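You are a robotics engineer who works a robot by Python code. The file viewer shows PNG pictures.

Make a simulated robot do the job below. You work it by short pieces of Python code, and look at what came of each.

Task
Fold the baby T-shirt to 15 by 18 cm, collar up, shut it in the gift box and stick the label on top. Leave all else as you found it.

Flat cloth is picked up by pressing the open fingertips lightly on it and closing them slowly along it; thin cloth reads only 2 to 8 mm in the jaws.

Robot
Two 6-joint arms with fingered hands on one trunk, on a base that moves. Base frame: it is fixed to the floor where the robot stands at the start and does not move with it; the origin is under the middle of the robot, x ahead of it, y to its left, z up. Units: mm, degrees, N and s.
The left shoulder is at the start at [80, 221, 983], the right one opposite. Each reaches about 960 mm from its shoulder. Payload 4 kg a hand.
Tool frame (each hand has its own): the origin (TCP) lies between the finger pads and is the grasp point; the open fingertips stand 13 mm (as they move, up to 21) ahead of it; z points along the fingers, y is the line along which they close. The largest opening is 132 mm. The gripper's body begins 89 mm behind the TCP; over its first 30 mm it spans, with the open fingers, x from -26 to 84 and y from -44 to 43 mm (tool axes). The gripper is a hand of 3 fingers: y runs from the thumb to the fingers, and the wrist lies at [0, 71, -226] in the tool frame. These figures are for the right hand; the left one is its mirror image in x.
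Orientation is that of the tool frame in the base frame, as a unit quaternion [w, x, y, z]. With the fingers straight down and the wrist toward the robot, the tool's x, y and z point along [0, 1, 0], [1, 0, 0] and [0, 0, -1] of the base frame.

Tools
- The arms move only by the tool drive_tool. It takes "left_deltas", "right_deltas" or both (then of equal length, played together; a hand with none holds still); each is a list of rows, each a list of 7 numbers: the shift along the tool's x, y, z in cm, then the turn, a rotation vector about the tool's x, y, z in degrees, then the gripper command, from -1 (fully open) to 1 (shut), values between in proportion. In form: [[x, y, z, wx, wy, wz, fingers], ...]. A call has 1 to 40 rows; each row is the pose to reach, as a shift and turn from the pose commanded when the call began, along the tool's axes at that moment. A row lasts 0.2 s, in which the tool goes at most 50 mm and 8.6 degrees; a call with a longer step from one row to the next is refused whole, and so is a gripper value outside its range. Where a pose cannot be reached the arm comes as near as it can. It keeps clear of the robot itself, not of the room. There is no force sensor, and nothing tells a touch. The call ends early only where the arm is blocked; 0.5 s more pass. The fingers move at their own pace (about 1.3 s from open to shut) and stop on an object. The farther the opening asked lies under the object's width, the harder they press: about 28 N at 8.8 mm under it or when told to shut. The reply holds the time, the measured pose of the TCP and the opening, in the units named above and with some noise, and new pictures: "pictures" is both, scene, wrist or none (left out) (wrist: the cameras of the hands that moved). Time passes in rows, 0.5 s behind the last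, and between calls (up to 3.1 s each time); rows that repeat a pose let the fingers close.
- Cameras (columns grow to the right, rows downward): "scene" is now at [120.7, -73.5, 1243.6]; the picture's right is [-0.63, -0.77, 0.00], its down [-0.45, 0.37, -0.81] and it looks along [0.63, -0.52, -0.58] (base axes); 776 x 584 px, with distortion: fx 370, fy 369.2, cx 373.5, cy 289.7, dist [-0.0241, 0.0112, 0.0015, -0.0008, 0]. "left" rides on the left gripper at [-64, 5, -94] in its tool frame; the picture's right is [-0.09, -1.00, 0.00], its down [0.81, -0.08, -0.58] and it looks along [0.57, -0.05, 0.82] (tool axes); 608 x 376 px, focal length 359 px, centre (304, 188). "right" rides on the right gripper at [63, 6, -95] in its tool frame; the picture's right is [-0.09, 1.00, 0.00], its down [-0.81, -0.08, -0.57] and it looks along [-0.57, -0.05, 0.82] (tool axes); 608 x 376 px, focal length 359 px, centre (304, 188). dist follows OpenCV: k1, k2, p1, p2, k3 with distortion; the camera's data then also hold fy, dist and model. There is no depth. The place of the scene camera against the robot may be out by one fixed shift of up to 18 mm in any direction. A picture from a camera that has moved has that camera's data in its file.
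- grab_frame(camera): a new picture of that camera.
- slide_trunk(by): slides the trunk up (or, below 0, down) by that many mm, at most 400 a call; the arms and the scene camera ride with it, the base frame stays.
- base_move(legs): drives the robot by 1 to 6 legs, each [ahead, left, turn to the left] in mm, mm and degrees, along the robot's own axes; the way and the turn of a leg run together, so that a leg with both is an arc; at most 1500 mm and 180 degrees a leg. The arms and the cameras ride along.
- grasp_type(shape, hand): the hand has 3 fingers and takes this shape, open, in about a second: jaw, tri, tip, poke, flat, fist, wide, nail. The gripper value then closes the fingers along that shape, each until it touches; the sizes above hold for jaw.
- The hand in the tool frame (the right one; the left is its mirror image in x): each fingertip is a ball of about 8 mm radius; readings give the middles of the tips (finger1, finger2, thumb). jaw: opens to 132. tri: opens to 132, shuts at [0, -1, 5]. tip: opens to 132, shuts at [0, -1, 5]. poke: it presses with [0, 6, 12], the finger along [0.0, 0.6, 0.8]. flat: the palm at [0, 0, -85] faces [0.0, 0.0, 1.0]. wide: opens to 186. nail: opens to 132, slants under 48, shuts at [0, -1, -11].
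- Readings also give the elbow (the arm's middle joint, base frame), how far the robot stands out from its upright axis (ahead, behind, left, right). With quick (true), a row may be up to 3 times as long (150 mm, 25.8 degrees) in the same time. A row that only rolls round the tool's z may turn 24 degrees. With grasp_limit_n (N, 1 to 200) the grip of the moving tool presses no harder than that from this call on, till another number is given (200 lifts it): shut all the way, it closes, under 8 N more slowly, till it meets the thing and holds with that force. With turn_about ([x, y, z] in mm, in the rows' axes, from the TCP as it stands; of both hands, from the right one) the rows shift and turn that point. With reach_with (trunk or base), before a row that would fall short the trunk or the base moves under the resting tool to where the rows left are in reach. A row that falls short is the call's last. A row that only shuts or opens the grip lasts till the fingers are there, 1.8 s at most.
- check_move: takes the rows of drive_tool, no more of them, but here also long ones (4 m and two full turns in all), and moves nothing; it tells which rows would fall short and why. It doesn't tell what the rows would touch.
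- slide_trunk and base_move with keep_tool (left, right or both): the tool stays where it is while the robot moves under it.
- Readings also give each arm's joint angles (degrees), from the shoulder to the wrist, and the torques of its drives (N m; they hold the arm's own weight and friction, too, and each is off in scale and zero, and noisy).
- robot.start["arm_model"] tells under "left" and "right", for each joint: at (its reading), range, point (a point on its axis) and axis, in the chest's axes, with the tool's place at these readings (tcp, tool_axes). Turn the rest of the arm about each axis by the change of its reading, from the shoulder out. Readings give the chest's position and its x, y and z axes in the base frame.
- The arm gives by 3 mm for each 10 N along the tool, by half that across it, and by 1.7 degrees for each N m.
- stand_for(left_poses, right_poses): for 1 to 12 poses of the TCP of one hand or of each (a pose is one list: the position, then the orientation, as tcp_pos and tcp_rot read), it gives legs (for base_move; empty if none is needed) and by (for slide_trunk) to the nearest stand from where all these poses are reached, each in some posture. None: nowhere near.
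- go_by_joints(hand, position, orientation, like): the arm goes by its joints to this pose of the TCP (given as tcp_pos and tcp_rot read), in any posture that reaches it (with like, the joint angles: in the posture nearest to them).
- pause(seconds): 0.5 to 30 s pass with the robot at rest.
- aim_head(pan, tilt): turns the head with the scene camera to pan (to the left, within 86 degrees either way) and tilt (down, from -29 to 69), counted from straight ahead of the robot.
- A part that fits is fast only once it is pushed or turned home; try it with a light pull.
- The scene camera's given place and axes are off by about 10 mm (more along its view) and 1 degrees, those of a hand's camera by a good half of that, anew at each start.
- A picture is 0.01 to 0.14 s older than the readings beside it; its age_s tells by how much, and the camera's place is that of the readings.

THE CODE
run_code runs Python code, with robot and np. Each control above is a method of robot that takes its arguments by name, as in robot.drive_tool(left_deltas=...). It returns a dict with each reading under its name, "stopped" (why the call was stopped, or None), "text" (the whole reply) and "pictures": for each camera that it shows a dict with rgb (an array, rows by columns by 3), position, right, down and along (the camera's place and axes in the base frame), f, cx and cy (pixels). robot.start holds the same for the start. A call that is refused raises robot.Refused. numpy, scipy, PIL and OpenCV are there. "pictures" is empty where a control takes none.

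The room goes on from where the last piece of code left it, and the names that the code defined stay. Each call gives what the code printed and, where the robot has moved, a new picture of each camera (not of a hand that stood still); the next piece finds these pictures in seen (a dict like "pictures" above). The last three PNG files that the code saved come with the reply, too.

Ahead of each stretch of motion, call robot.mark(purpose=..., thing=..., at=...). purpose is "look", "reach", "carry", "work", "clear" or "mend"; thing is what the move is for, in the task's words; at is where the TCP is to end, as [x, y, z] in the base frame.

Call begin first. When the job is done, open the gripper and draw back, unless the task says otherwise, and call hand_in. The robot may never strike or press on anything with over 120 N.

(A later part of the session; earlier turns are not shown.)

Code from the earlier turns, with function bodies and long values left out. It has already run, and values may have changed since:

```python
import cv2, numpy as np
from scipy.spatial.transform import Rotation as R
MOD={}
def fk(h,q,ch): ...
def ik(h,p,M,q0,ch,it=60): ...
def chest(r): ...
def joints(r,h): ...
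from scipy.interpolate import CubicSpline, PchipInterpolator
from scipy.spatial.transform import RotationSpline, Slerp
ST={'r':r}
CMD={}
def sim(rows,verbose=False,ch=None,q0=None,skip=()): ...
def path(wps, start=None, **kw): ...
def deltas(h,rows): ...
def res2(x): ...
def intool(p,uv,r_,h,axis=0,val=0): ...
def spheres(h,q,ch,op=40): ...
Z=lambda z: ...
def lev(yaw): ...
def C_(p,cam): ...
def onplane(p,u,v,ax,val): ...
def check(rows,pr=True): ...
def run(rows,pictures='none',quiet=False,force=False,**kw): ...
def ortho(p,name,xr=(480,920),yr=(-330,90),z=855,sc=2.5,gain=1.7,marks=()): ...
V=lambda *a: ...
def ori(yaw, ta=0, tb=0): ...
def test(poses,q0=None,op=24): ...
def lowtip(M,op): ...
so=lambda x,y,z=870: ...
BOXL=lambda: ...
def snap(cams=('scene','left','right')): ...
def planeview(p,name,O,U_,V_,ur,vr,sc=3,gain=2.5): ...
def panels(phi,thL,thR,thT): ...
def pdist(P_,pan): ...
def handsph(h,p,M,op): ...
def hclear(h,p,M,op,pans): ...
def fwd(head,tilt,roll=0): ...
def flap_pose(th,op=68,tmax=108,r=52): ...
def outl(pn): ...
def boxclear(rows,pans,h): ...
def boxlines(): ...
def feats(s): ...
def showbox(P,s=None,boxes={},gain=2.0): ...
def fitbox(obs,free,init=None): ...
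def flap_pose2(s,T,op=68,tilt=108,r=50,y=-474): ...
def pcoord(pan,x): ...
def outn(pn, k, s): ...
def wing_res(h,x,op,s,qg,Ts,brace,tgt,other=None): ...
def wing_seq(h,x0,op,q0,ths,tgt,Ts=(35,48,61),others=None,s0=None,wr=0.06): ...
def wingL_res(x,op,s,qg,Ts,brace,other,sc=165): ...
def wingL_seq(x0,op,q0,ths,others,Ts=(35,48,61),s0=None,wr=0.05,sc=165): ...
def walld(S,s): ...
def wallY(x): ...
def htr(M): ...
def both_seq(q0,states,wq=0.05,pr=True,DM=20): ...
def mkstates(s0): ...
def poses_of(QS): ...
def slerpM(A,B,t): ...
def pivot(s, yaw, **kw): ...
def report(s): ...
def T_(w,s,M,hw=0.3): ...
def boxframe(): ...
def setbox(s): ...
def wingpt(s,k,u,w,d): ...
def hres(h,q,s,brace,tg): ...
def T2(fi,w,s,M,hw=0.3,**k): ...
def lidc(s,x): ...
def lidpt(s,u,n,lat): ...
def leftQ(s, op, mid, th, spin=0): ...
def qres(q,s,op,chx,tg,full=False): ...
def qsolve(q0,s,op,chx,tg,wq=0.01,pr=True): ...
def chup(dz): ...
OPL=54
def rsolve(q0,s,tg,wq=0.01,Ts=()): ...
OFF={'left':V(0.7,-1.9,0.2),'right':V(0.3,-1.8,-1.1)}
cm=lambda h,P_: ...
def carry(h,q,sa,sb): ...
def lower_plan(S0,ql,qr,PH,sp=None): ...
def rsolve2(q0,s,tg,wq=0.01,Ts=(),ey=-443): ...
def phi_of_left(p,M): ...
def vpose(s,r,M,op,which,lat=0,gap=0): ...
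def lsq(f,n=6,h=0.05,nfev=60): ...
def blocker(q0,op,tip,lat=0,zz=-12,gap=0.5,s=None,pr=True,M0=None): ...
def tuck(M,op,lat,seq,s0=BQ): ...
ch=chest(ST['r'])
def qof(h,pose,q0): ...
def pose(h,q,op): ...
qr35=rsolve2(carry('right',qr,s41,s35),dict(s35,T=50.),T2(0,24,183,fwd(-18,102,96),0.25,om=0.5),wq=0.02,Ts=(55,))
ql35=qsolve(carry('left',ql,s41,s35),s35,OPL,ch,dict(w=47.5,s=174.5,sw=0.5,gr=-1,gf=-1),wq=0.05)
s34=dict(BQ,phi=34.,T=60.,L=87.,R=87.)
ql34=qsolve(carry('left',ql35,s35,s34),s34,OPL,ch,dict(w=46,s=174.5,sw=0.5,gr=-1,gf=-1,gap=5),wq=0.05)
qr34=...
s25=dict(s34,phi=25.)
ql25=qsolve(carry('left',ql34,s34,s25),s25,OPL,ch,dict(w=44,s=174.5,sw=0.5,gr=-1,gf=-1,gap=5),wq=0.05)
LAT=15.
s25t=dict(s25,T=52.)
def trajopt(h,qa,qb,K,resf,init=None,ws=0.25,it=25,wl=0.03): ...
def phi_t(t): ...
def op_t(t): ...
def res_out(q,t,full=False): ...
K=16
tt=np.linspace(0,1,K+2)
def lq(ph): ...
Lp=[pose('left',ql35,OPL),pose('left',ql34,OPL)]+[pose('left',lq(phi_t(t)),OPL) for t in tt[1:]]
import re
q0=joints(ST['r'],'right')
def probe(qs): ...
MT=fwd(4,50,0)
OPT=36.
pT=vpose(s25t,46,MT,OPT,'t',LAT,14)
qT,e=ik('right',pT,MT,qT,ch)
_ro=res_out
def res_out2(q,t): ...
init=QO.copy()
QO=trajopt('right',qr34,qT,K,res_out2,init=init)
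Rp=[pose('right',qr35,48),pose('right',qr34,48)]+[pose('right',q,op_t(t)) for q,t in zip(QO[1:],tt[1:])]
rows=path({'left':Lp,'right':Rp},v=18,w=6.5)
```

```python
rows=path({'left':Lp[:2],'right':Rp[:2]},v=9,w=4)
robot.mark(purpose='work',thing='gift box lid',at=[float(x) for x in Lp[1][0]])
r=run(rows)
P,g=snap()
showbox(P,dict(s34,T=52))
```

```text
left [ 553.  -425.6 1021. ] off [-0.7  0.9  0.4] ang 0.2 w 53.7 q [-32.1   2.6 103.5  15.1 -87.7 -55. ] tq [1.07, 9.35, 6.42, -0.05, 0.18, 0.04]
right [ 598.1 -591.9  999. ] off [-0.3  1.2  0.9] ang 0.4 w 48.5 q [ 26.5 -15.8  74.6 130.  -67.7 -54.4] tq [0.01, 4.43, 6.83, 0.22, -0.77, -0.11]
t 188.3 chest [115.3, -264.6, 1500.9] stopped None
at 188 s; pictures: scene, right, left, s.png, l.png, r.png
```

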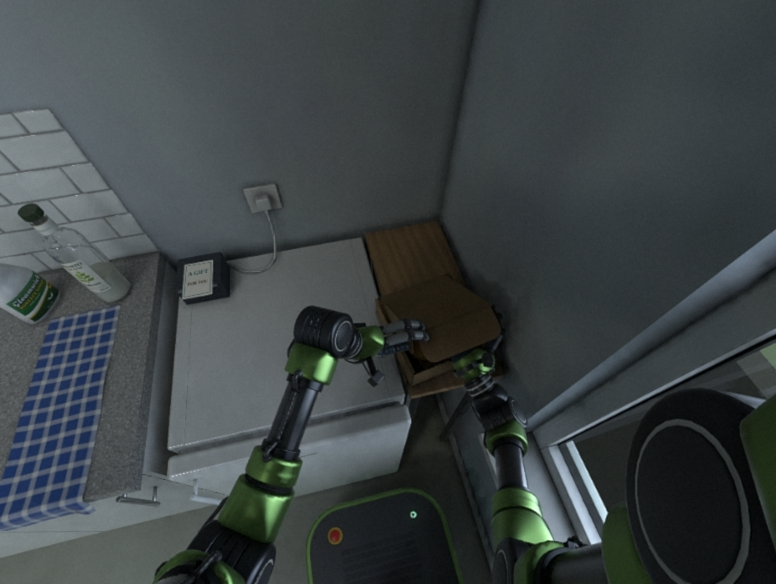

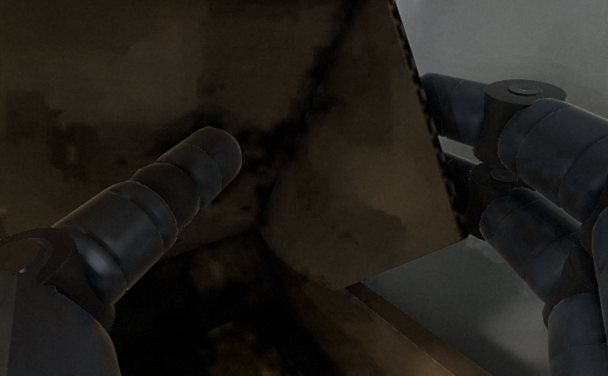

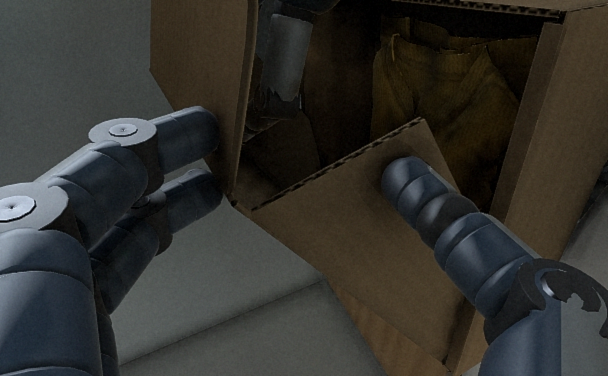

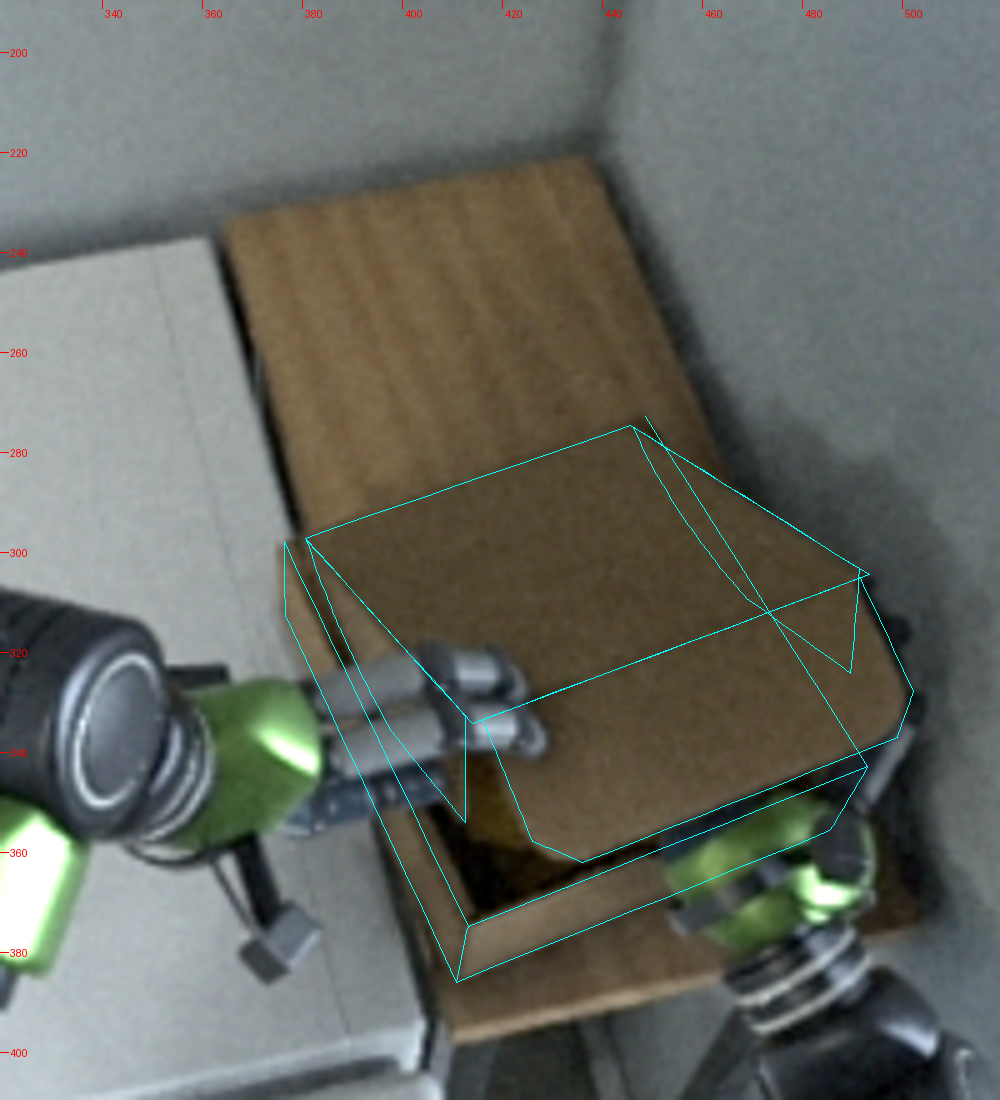

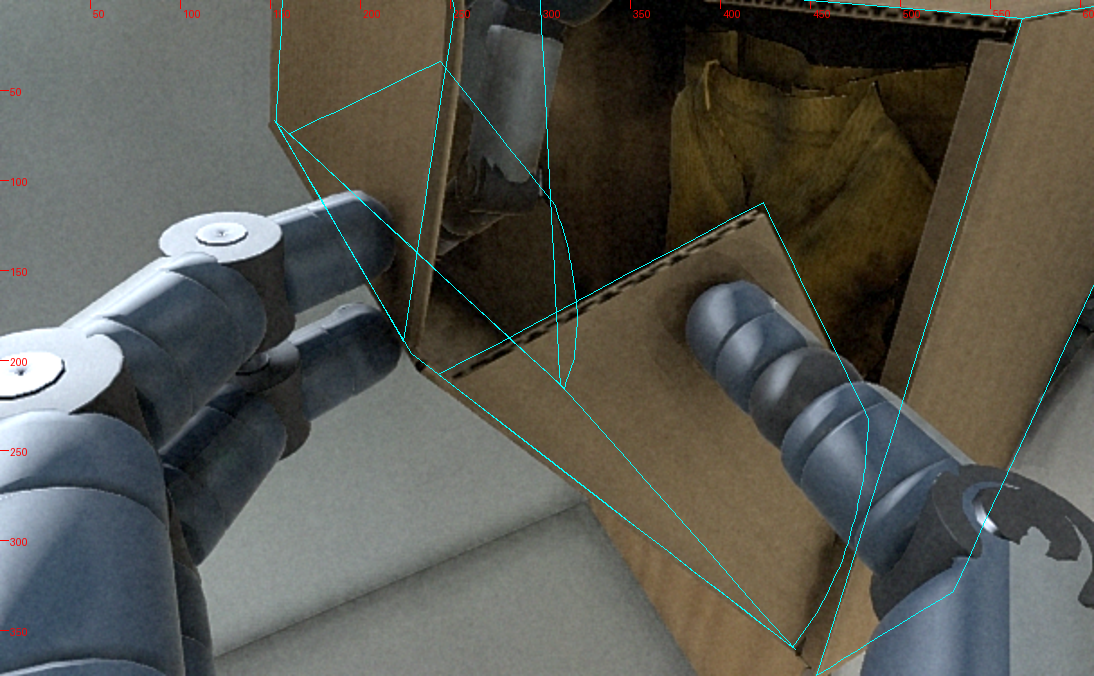

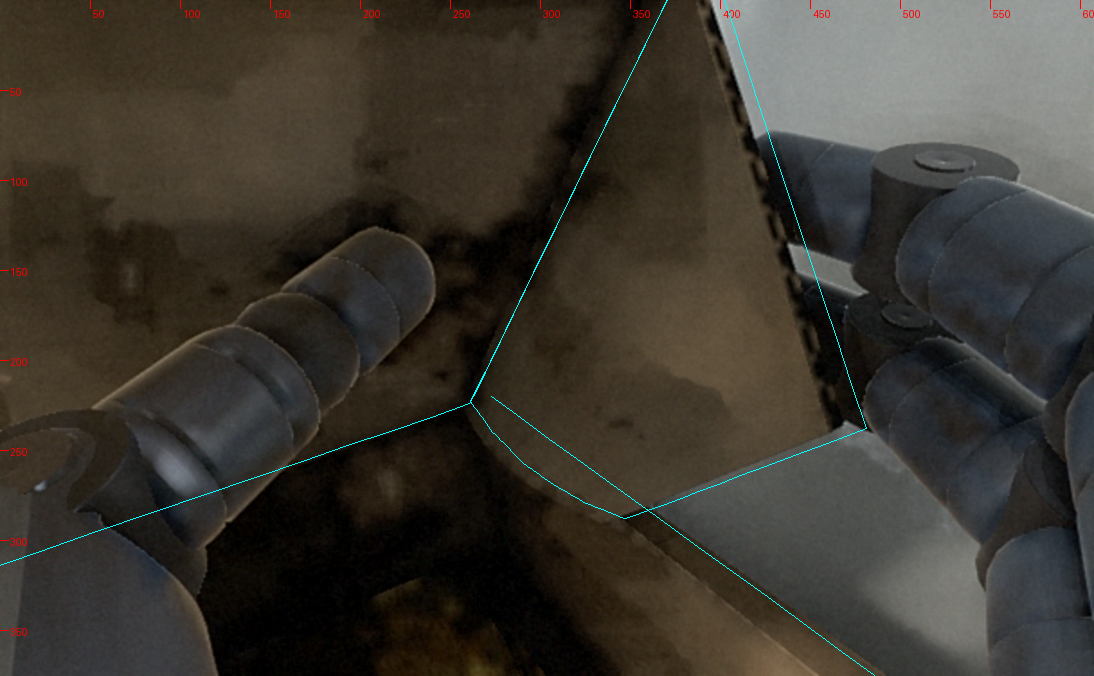

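```python
rows=path({'left':Lp[2:],'right':Rp[2:]},v=20,w=7)
robot.mark(purpose='reach',thing='tuck flap of the gift box',at=[float(x) for x in Rp[-1][0]])
r=run(rows)
P,g=snap()
showbox(P,dict(s25,T=52))
```

```text
left [ 540.8 -426.9  992.9] off [-1.   1.8  0.2] ang 0.3 w 54.1 q [-36.2  -1.8 103.8   7.1 -77.1 -56.1] tq [0.95, 8.76, 6.91, 0.05, 0.57, 0.06]
right [ 507.8 -514.1 1040.2] off [-0.2  1.2  1. ] ang 0.2 w 36.0 q [  10.2  -27.5  138.9    2.4 -101.7  -14.2] tq [0.19, 1.27, 7.71, -0.17, 0.52, -0.02]
t 194.5 chest [114.8, -264.1, 1500.9] stopped None
at 194 s; pictures: scene, right, left, s.png, l.png, r.png
```

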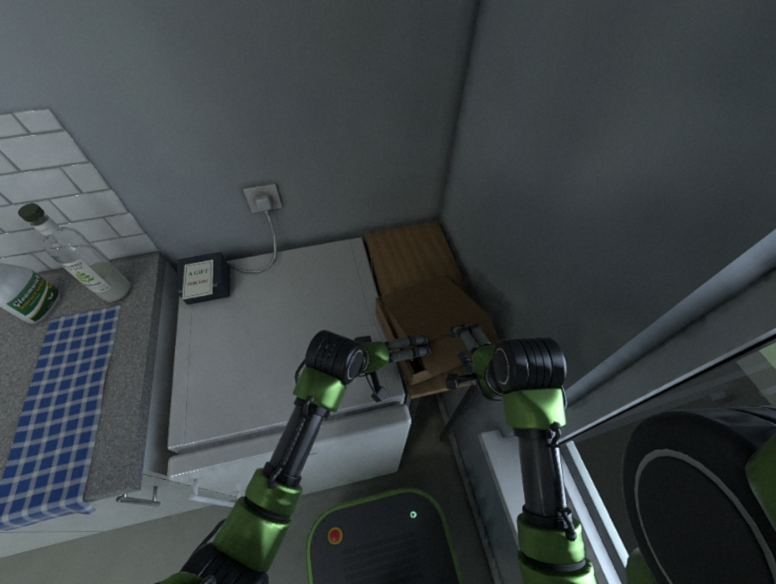

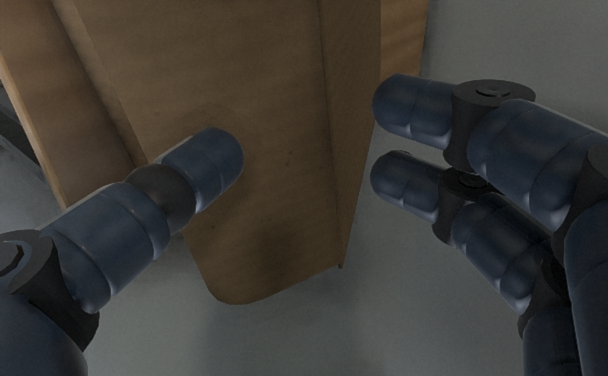

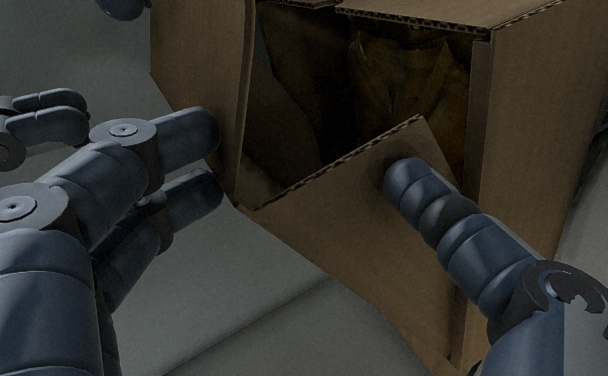

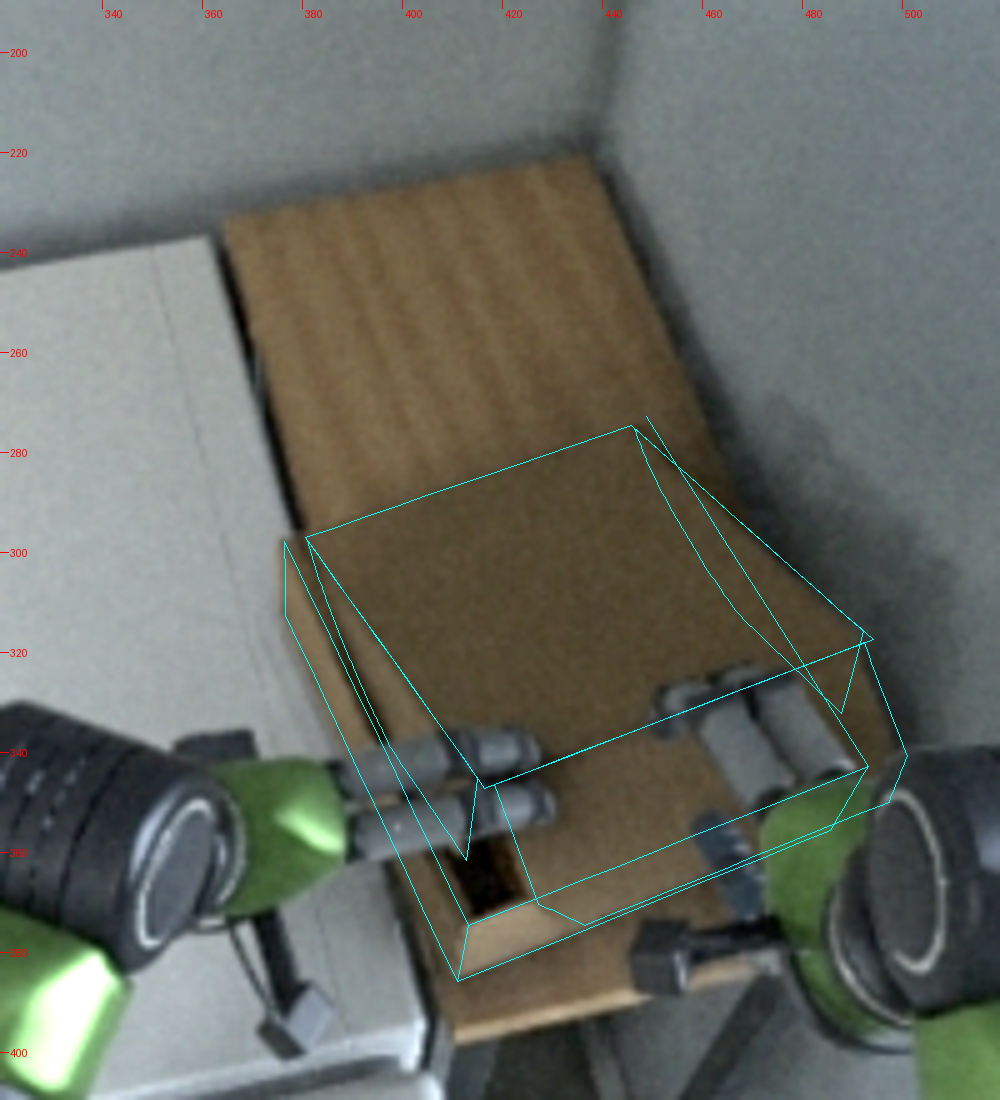

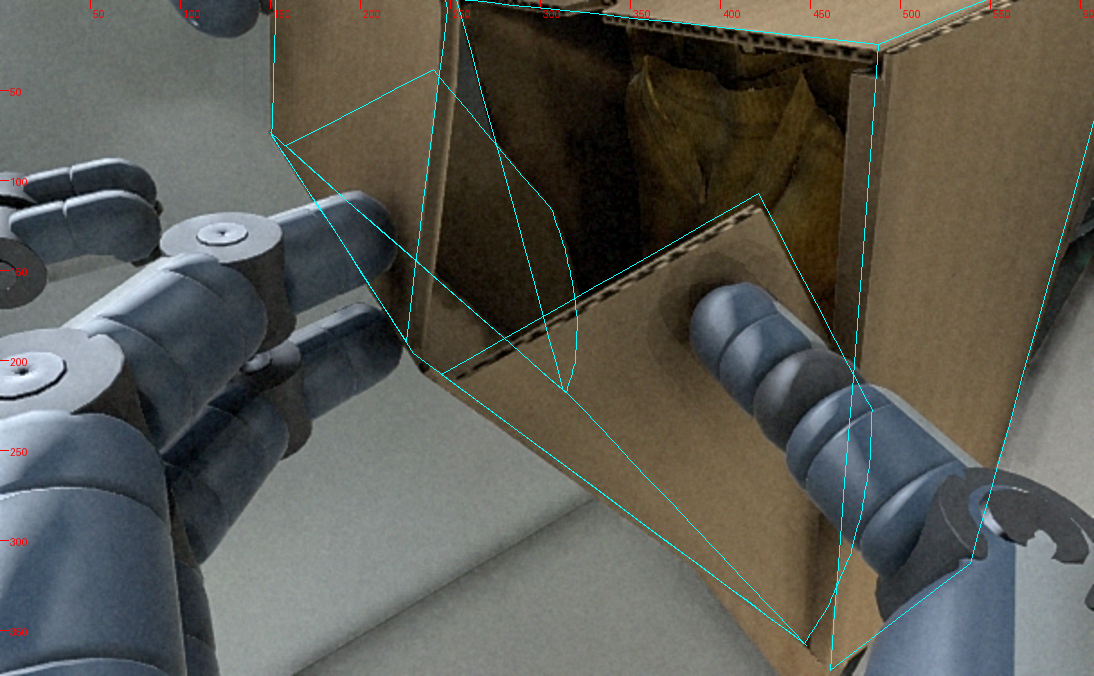

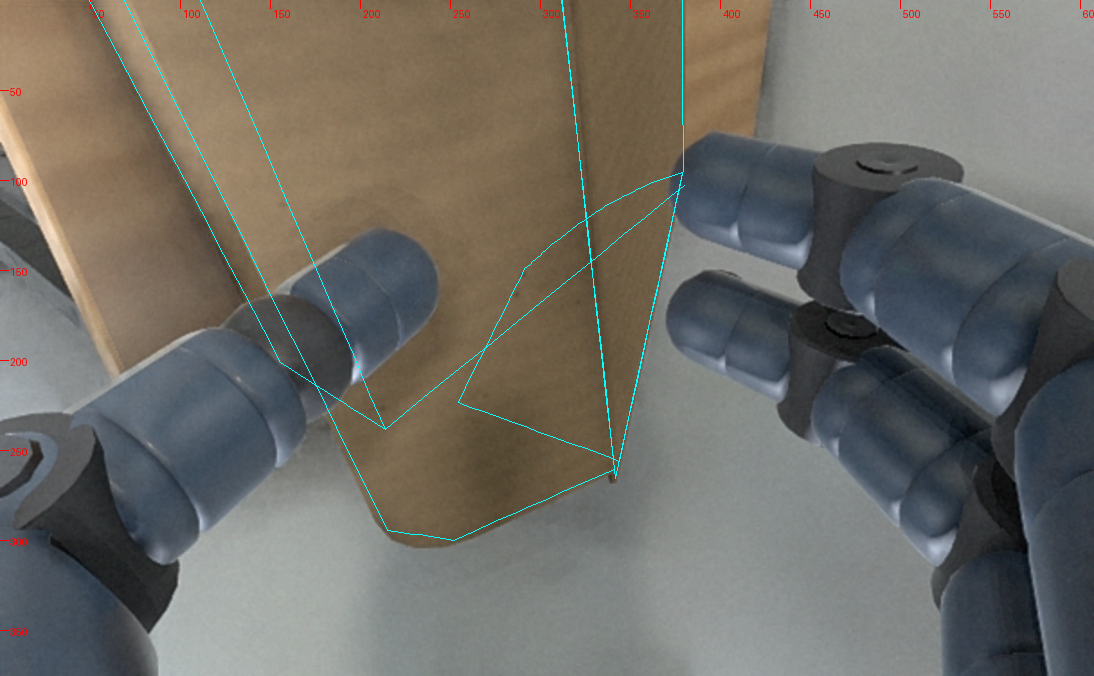

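```python
Ps,Pl,Pr=P['scene'],P['left'],P['right']
obs=[(Pl,'flt',(491,29)),(Pl,('flt','blt'),(466,330)),(Pl,('flt','flb'),(560,2)),(Pl,('flb','blb'),(588,135)),(Pl,'cl',(235,205)),(Pl,'Lt',(421,116)),(Pl,('hl','cl'),(330,277)),(Pl,('cl','cr'),(151,72)),
 (Pr,'cr',(340,267)),(Pr,('cl','cr'),(318,2)),(Pr,('Tl','Tr'),(69,2)),(Pr,('Tl','Tr'),(200,270)),(Pr,('hl','hr'),(380,30)),(Pr,('flb','frb'),(52,2)),
 (Ps,'flb',(411,386)),(Ps,'flt',(413.3,375)),(Ps,'blt',(375.8,298))]
BN=fitbox(obs,['x','y','yaw','phi','T','L'],dict(s25,T=52.))
```

```text
{'x': 741.2, 'y': -494.6, 'yaw': 7.6, 'phi': 25.1, 'L': 87.0, 'R': 87.0, 'T': 43.9, 'roll': 0.0, 'pitch': 0.0, 'dz': 0.0} [ 0.2  0.2  1.1 -0.7 -0.9 -1.1 -0.9  0.7 -1.3  1.1 -1.5  0.8 -1.4  1.1 -0.6 -0.5  1.1 -0.1 -1.3 -0.6 -1.3 -0.8  1.  -1. ]
at 194 s; pictures: none, as the robot has not moved
```

```python
ch=chest(ST['r']); BN=dict(BN,T=48.,phi=25.); setbox(BN)
ql=qof('left',CMD['left'],joints(ST['r'],'left'))
qs,_=ik('left',V(735,-469,941),fwd(-91,44,17),np.array([-31,42,38,-1,-68,-72.]),ch)
sB=dict(BN,phi=28.)
qB=blocker(qs,OPL,'th',lat=45,zz=-13,gap=1.5,M0=fwd(-88,48,15),s=sB)
def res_l(q,t,full=False):
    s=dict(BN,phi=float(np.interp(t,[0,0.15],[25,28.5])),T=55.); p,M,pts,_=fk('left',q,ch); pn=setbox(s); S,N=handsph('left',p,M,OPL); rg=MOD['left']['rng']
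    m=np.interp(t,[0,0.12,0.25,0.75,0.9,1],[2,9,18,18,9,2]); d={k:pdist(S[:,:3],pn[k])-S[:,3] for k in('lid','wL','flap')}; wd=walld(S,s)
    if full: return p,M,{k:round(float(v.min())) for k,v in d.items()},round(wd.min()),round((S[:,2]-S[:,3]).min()-850)
    return np.r_[np.minimum(0,d['lid']-m),np.minimum(0,d['wL']-m),np.minimum(0,d['flap']-m),np.minimum(0,wd-m),np.minimum(0,np.minimum(q-rg[:,0],rg[:,1]-q)-8),0.5*min(0,q[2]-32)]
p0,M0_,_,_=fk('left',ql,ch); p1,M1_,_,_=fk('left',qB,ch)
way=[(p0,M0_),(p0+V(5,22,18),M0_),(V(640,-395,1005),slerpM(M0_,M1_,.5)),(p1+V(10,12,32),M1_),(p1,M1_)]
K=12; tl=np.linspace(0,1,K+2); tw=[0,.12,.5,.87,1]; Pw=PchipInterpolator(tw,np.array([w[0] for w in way]))(tl); Mw=Slerp(tw,R.from_matrix([w[1] for w in way]))(tl).as_matrix()
init=[ql]
for p,M in zip(Pw[1:],Mw[1:]): init.append(ik('left',p,M,init[-1],ch)[0])
QL=trajopt('left',ql,qB,K,res_l,init=init)
for q,t in zip(QL,tl):
    p,M,d,wd,zz=res_l(q,t,True); print(round(t,2),p.round(),htr(M).round(),q.round(),d,wd,zz)
tk=tuck(MT,OPT,LAT,[(25,48,47,0),(25,57,45.5,0),(23.5,68,43.5,0),(22,80,41.5,0),(21,95,39,0),(20,108,37,0),(16.5,106,37,0),(13.5,102,37,0)],BN)
```

```text
54 th 0.0 [ 737. -469.  940.] [-89.  44.  16.] [-31.  42.  37.  -1. -68. -70.] [ 12.   44.9 -13. ]
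cost 74.4
0.0 [ 541. -427.  993.] [-81.  62.  19.] [-36.  -2. 103.   7. -77. -56.] {'lid': -1, 'wL': 1, 'flap': -1} 27 99
0.08 [ 556. -420. 1012.] [-82.  64.  16.] [-33.   0. 104.  11. -80. -58.] {'lid': 6, 'wL': 6, 'flap': 6} 46 117
0.15 [ 573. -413. 1025.] [-82.  63.  17.] [-31.   2. 105.  11. -82. -60.] {'lid': 15, 'wL': 12, 'flap': 15} 59 131
0.23 [ 592. -408. 1032.] [-81.  61.  20.] [-30.   4. 104.   8. -83. -62.] {'lid': 16, 'wL': 16, 'flap': 30} 68 139
0.31 [ 612. -406. 1035.] [-80.  59.  22.] [-29.   7. 102.   7. -84. -64.] {'lid': 22, 'wL': 22, 'flap': 48} 71 144
0.38 [ 633. -407. 1034.] [-81.  57.  22.] [-28.  10.  98.   6. -85. -66.] {'lid': 28, 'wL': 28, 'flap': 65} 71 144
0.46 [ 653. -410. 1030.] [-82.  55.  22.] [-28.  14.  93.   5. -86. -68.] {'lid': 31, 'wL': 31, 'flap': 83} 67 142
0.54 [ 673. -415. 1023.] [-84.  53.  21.] [-27.  19.  87.   5. -86. -69.] {'lid': 31, 'wL': 31, 'flap': 99} 60 136
0.62 [ 691. -421. 1014.] [-86.  51.  19.] [-27.  23.  79.   4. -86. -71.] {'lid': 30, 'wL': 30, 'flap': 111} 51 127
0.69 [ 708. -429. 1002.] [-88.  48.  17.] [-28.  28.  71.   3. -85. -72.] {'lid': 27, 'wL': 28, 'flap': 116} 40 116
0.77 [ 721. -437.  988.] [-90.  45.  17.] [-28.  32.  62.   0. -82. -74.] {'lid': 22, 'wL': 25, 'flap': 121} 27 103
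0.85 [ 732. -446.  973.] [-90.  43.  19.] [-29.  36.  54.  -2. -78. -74.] {'lid': 14, 'wL': 21, 'flap': 123} 14 88
0.92 [ 738. -456.  956.] [-89.  42.  21.] [-30.  39.  47.  -4. -72. -73.] {'lid': 8, 'wL': 21, 'flap': 122} 6 72
1.0 [ 737. -469.  940.] [-89.  44.  16.] [-31.  42.  37.  -1. -68. -70.] {'lid': 7, 'wL': 15, 'flap': 116} 1 55
25 48 [ 512.6 -511.  1030.6] fing-lid 22.6 fing-flap 22.6 thlink-flap 1.7 walls 76.8 thtip f u 239 tip [-256.5   64.7]
25 57 [ 515.9 -510.5 1024.2] fing-lid 15.4 fing-flap 15.4 thlink-flap 2.9 walls 69.7 thtip f u 234 tip [-251.7   55.4]
23.5 68 [ 519.5 -510.  1011.4] fing-lid 6.4 fing-flap 6.4 thlink-flap 4.2 walls 56.4 thtip f u 225 tip [-245.    38.8]
22 80 [ 524.9 -509.3  999.7] fing-lid 0.1 fing-flap 0.1 thlink-flap 5.4 walls 43.8 thtip f u 215 tip [-234.8   23.7]
21 95 [ 533.6 -508.1  991.5] fing-lid -0.7 fing-flap 3.7 thlink-flap 6.3 walls 34.3 thtip f u 203 tip [-219.2   12.6]
20 108 [ 541.3 -507.1  986.2] fing-lid 0.5 fing-flap 12.0 thlink-flap 6.6 walls 28.6 th_0 f u 194 tip [-204.4    6.6]
16.5 106 [ 538.2 -507.5  973.5] fing-lid -0.7 fing-flap 12.9 thlink-flap 6.6 walls 16.1 thtip f u 192 tip [-206.7   -5.9]
13.5 102 [ 534.7 -508.   962.8] fing-lid -1.8 fing-flap 12.3 thlink-flap 6.6 walls 5.6 thtip f u 192 tip [-210.8  -16.8]
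at 194 s; pictures: none, as the robot has not moved
```

```python
TK=[(p+OFF['right'],M,o) for p,M,o in tk]
rows=path({'right':TK[:2]},v=12,w=5)
rowsL=path({'left':[pose('left',q,OPL) for q in QL[1:]]},v=32,w=7)
q=sim(rows,skip=('back','boxL','boxR','boxF')); q=sim(rowsL,q0=q,skip=('back','boxL','boxR','boxF')); print(check(rowsL), check(path({'right':TK},v=10,w=5)))
robot.mark(purpose='reach',thing='tuck flap of the gift box',at=[float(x) for x in TK[1][0]])
r=run(rows)
P,g=snap()
showbox(P,dict(BN,T=57))
```

```text
n 4 {'err': (np.float64(0.0), 3, 'right'), 'arms': ((38, 'finger-finger'), 3), 'right': ((83, 'fore-rwall'), 0), 'right_m': (8.9, 0)} {'right': [10.0, -27.0, 135.0, 2.0, -99.0, -14.0]}
n 11 {'err': (np.float64(0.0), 10, 'left'), 'arms': ((38, 'finger-finger'), 0), 'left': ((62, 'hand-back'), 10), 'left_m': (29.0, 5)} {'left': [-31.0, 43.0, 36.0, -1.0, -68.0, -70.0]}
True True
right [ 516.2 -511.  1023.9] off [0.  1.3 0.8] ang 0.3 w 36.6 q [  8.8 -26.8 135.7   2.2 -99.3 -13. ] tq [-0.68, 1.68, 7.75, -0.09, 0.32, -0.04]
t 195.8 chest [115.0, -264.3, 1500.9] stopped None
at 196 s; pictures: scene, right, s.png, l.png, r.png
```

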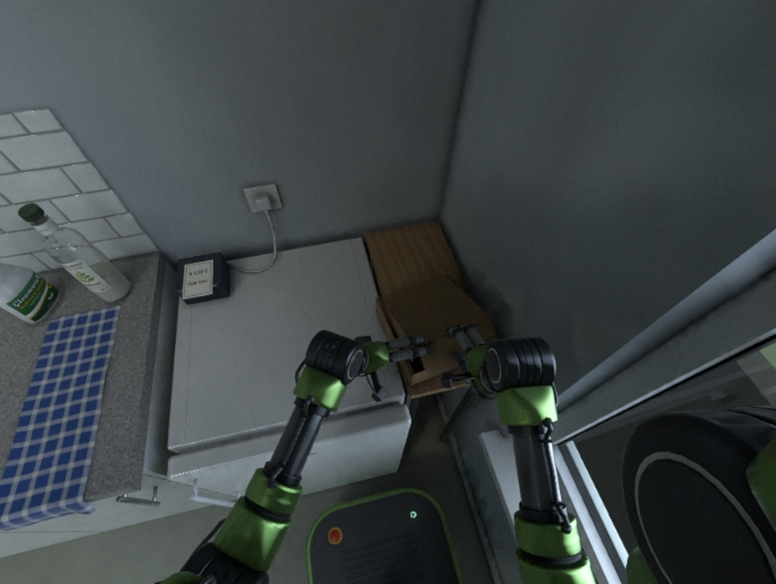

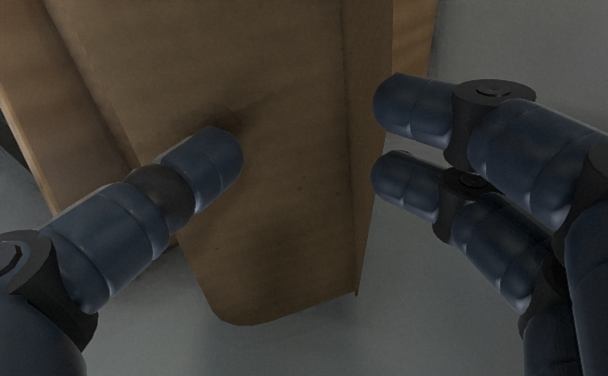

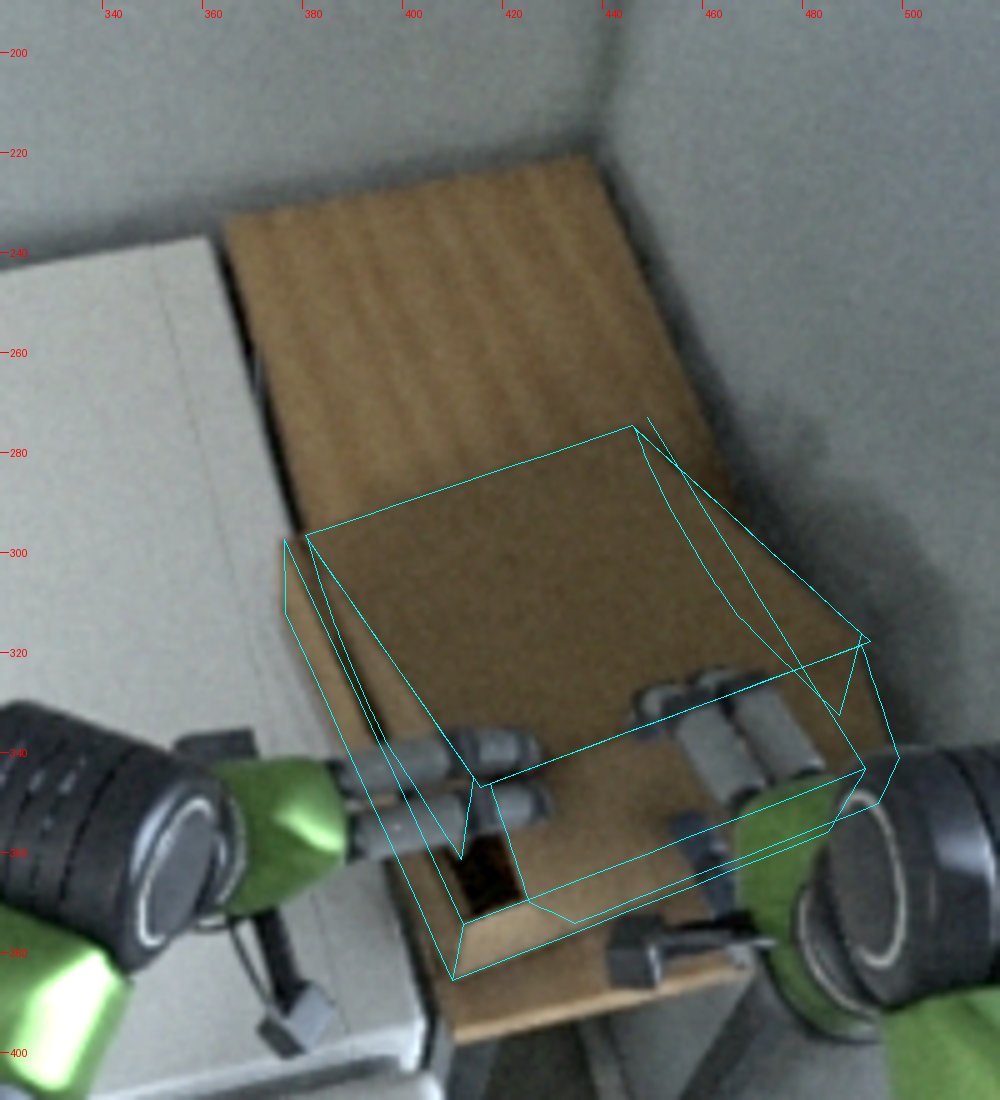

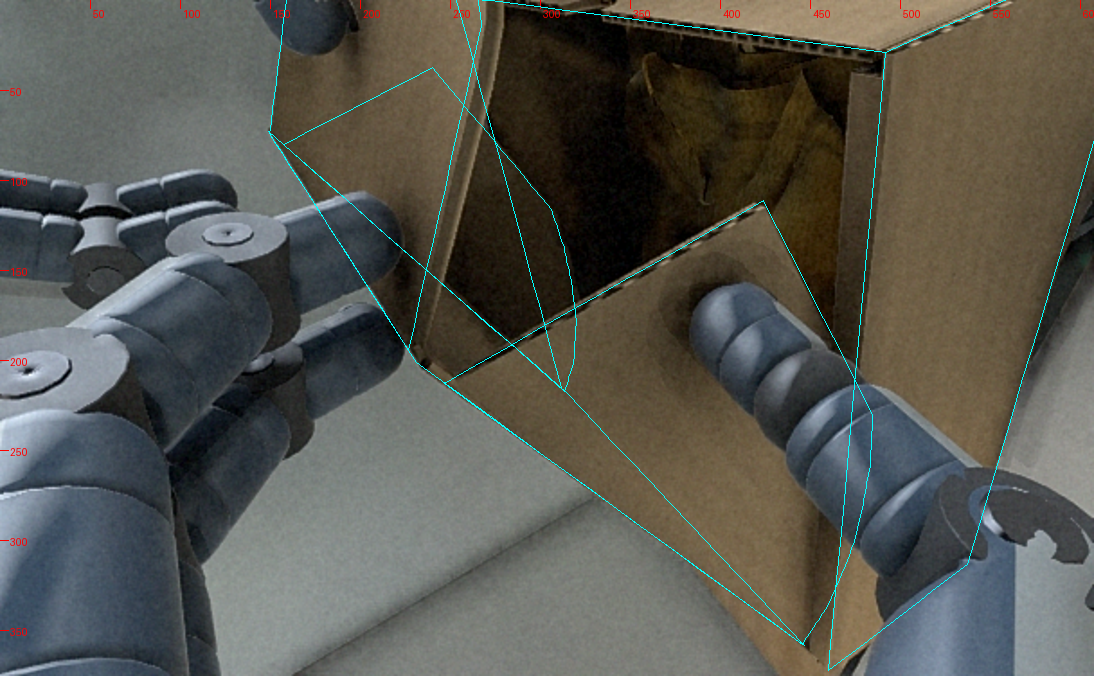

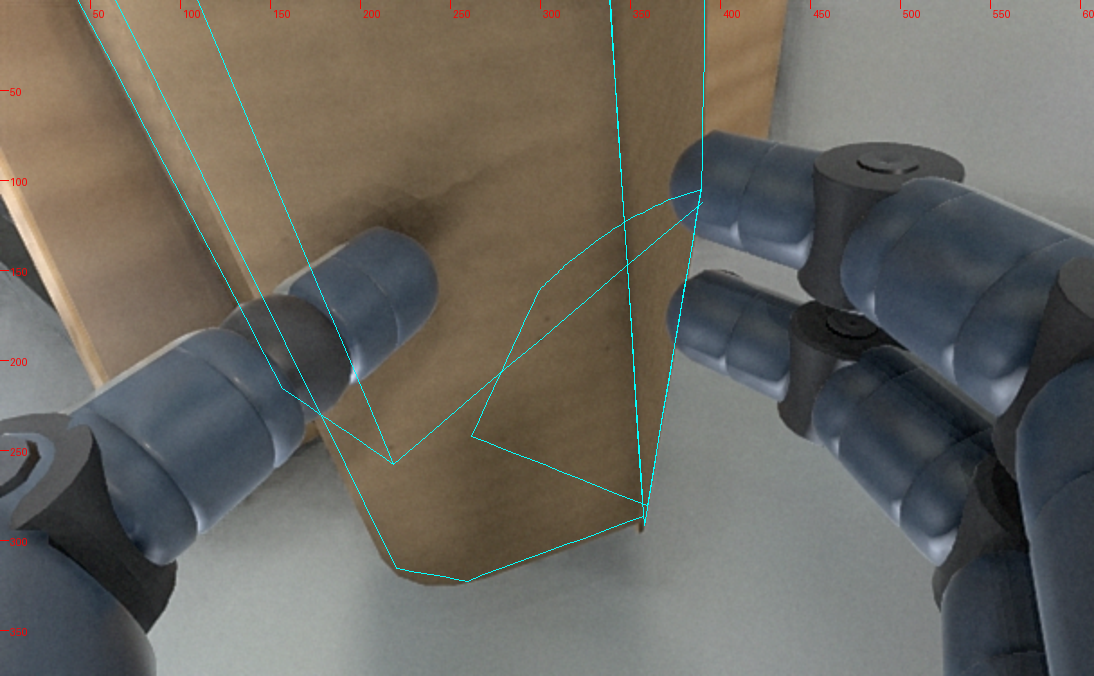

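```python
robot.mark(purpose='reach',thing='back wall of the gift box, to steady it',at=[float(x) for x in rowsL['left'][-1][0]])
r=run(rowsL)
P,g=snap()
showbox(P,dict(BN,T=62,phi=26))
```

```text
left [ 737.9 -470.5  939.5] off [-0.2  0.8 -0.9] ang 0.1 w 54.1 q [-30.8  41.6  38.7  -1.3 -68.6 -69.6] tq [0.25, 20.6, 7.54, 0.12, 0.2, 0.05]
t 199.3 chest [116.5, -265.0, 1500.8] stopped None
at 199 s; pictures: scene, left, s.png, l.png, r.png
```

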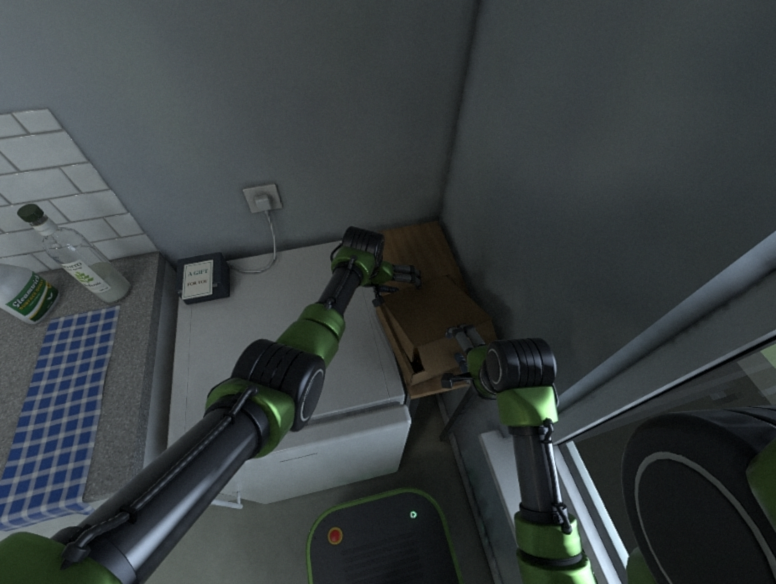

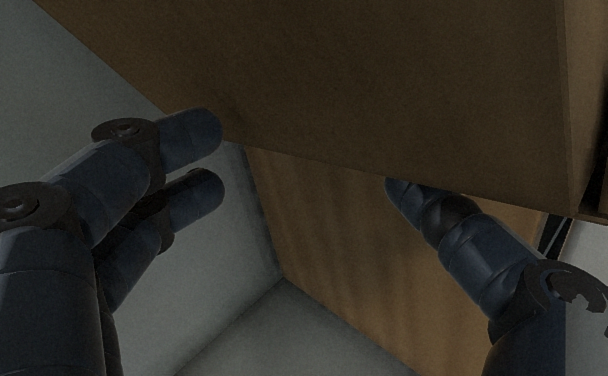

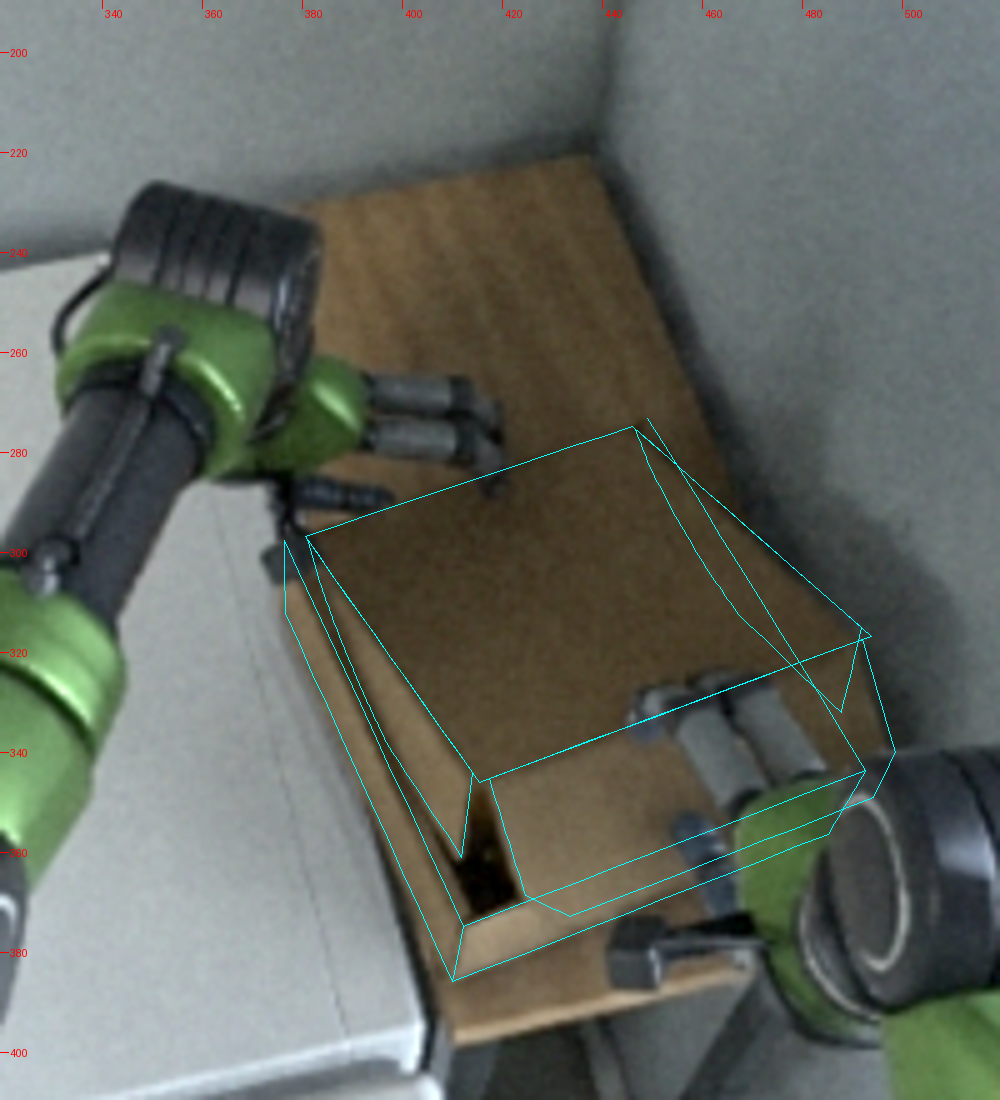

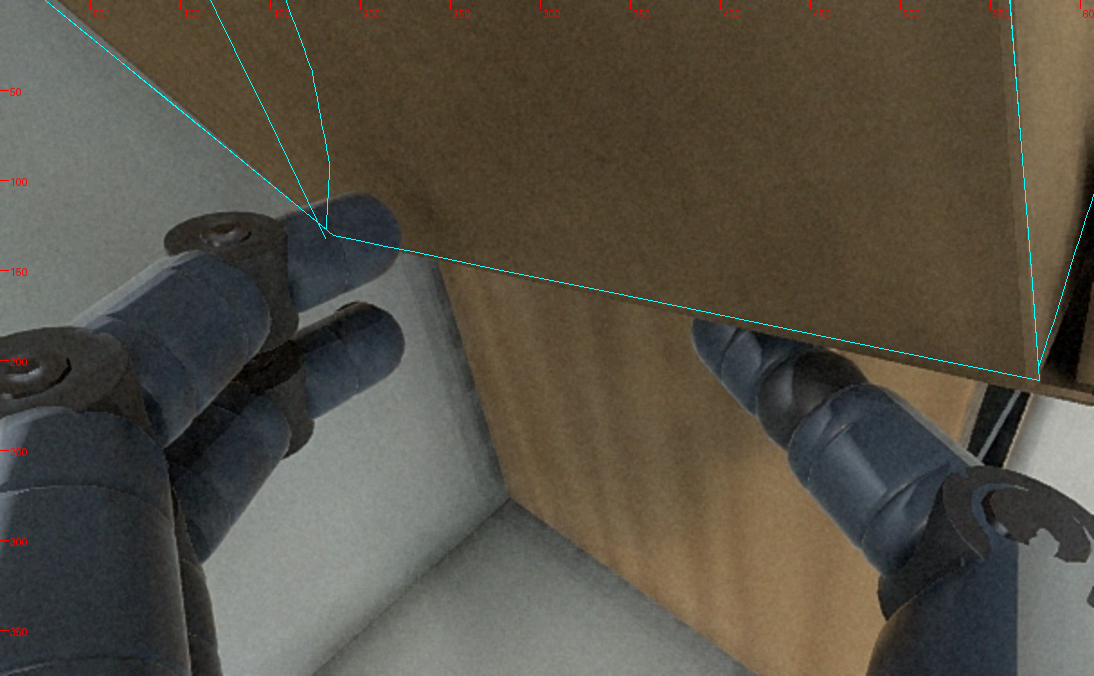

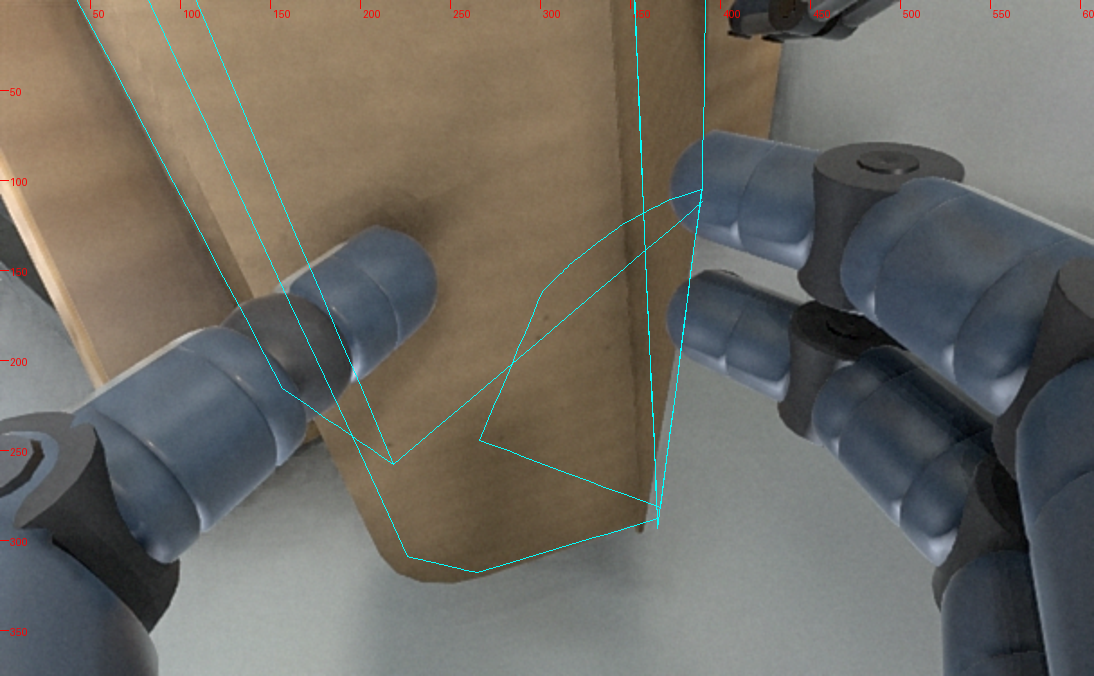

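```python
tk=tuck(MT,OPT,LAT,[(24.5,69,43.5,0),(24,81,41.5,0),(23,95,39,0),(21.5,108,37,0)],BN)
TK=[(p+OFF['right'],M,o) for p,M,o in tk]
rows=path({'right':TK},v=8,w=5)
robot.mark(purpose='work',thing='tuck flap of the gift box',at=[float(x) for x in TK[-1][0]])
r=run(rows)
P,g=snap()
showbox(P,dict(BN,T=108,phi=21.5))
```

```text
24.5 69 [ 521.  -509.8 1014.8] fing-lid 6.4 fing-flap 6.4 thlink-flap 4.2 walls 59.3 thtip f u 225 tip [-243.4   42.2]
24 81 [ 527.3 -509.  1007.2] fing-lid 0.4 fing-flap 0.4 thlink-flap 5.3 walls 50.6 thtip f u 216 tip [-232.9   31.3]
23 95 [ 535.2 -507.9  999.2] fing-lid -0.2 fing-flap 2.9 thlink-flap 6.2 walls 41.9 thtip f u 205 tip [-218.6   20.3]
21.5 108 [ 542.3 -507.   991.8] fing-lid 1.0 fing-flap 11.1 thlink-flap 6.6 walls 34.1 th_0 f u 195 tip [-204.1   11.9]
right [ 541.5 -508.3  991.6] off [-1.1  0.5  0.9] ang 0.4 w 37.6 q [  7.  -23.7 128.4   1.8 -95.1 -11.4] tq [-0.64, 4.02, 7.43, -0.05, 1.01, -0.02]
t 201.2 chest [116.3, -264.9, 1500.9] stopped None
at 201 s; pictures: scene, right, s.png, l.png, r.png
```

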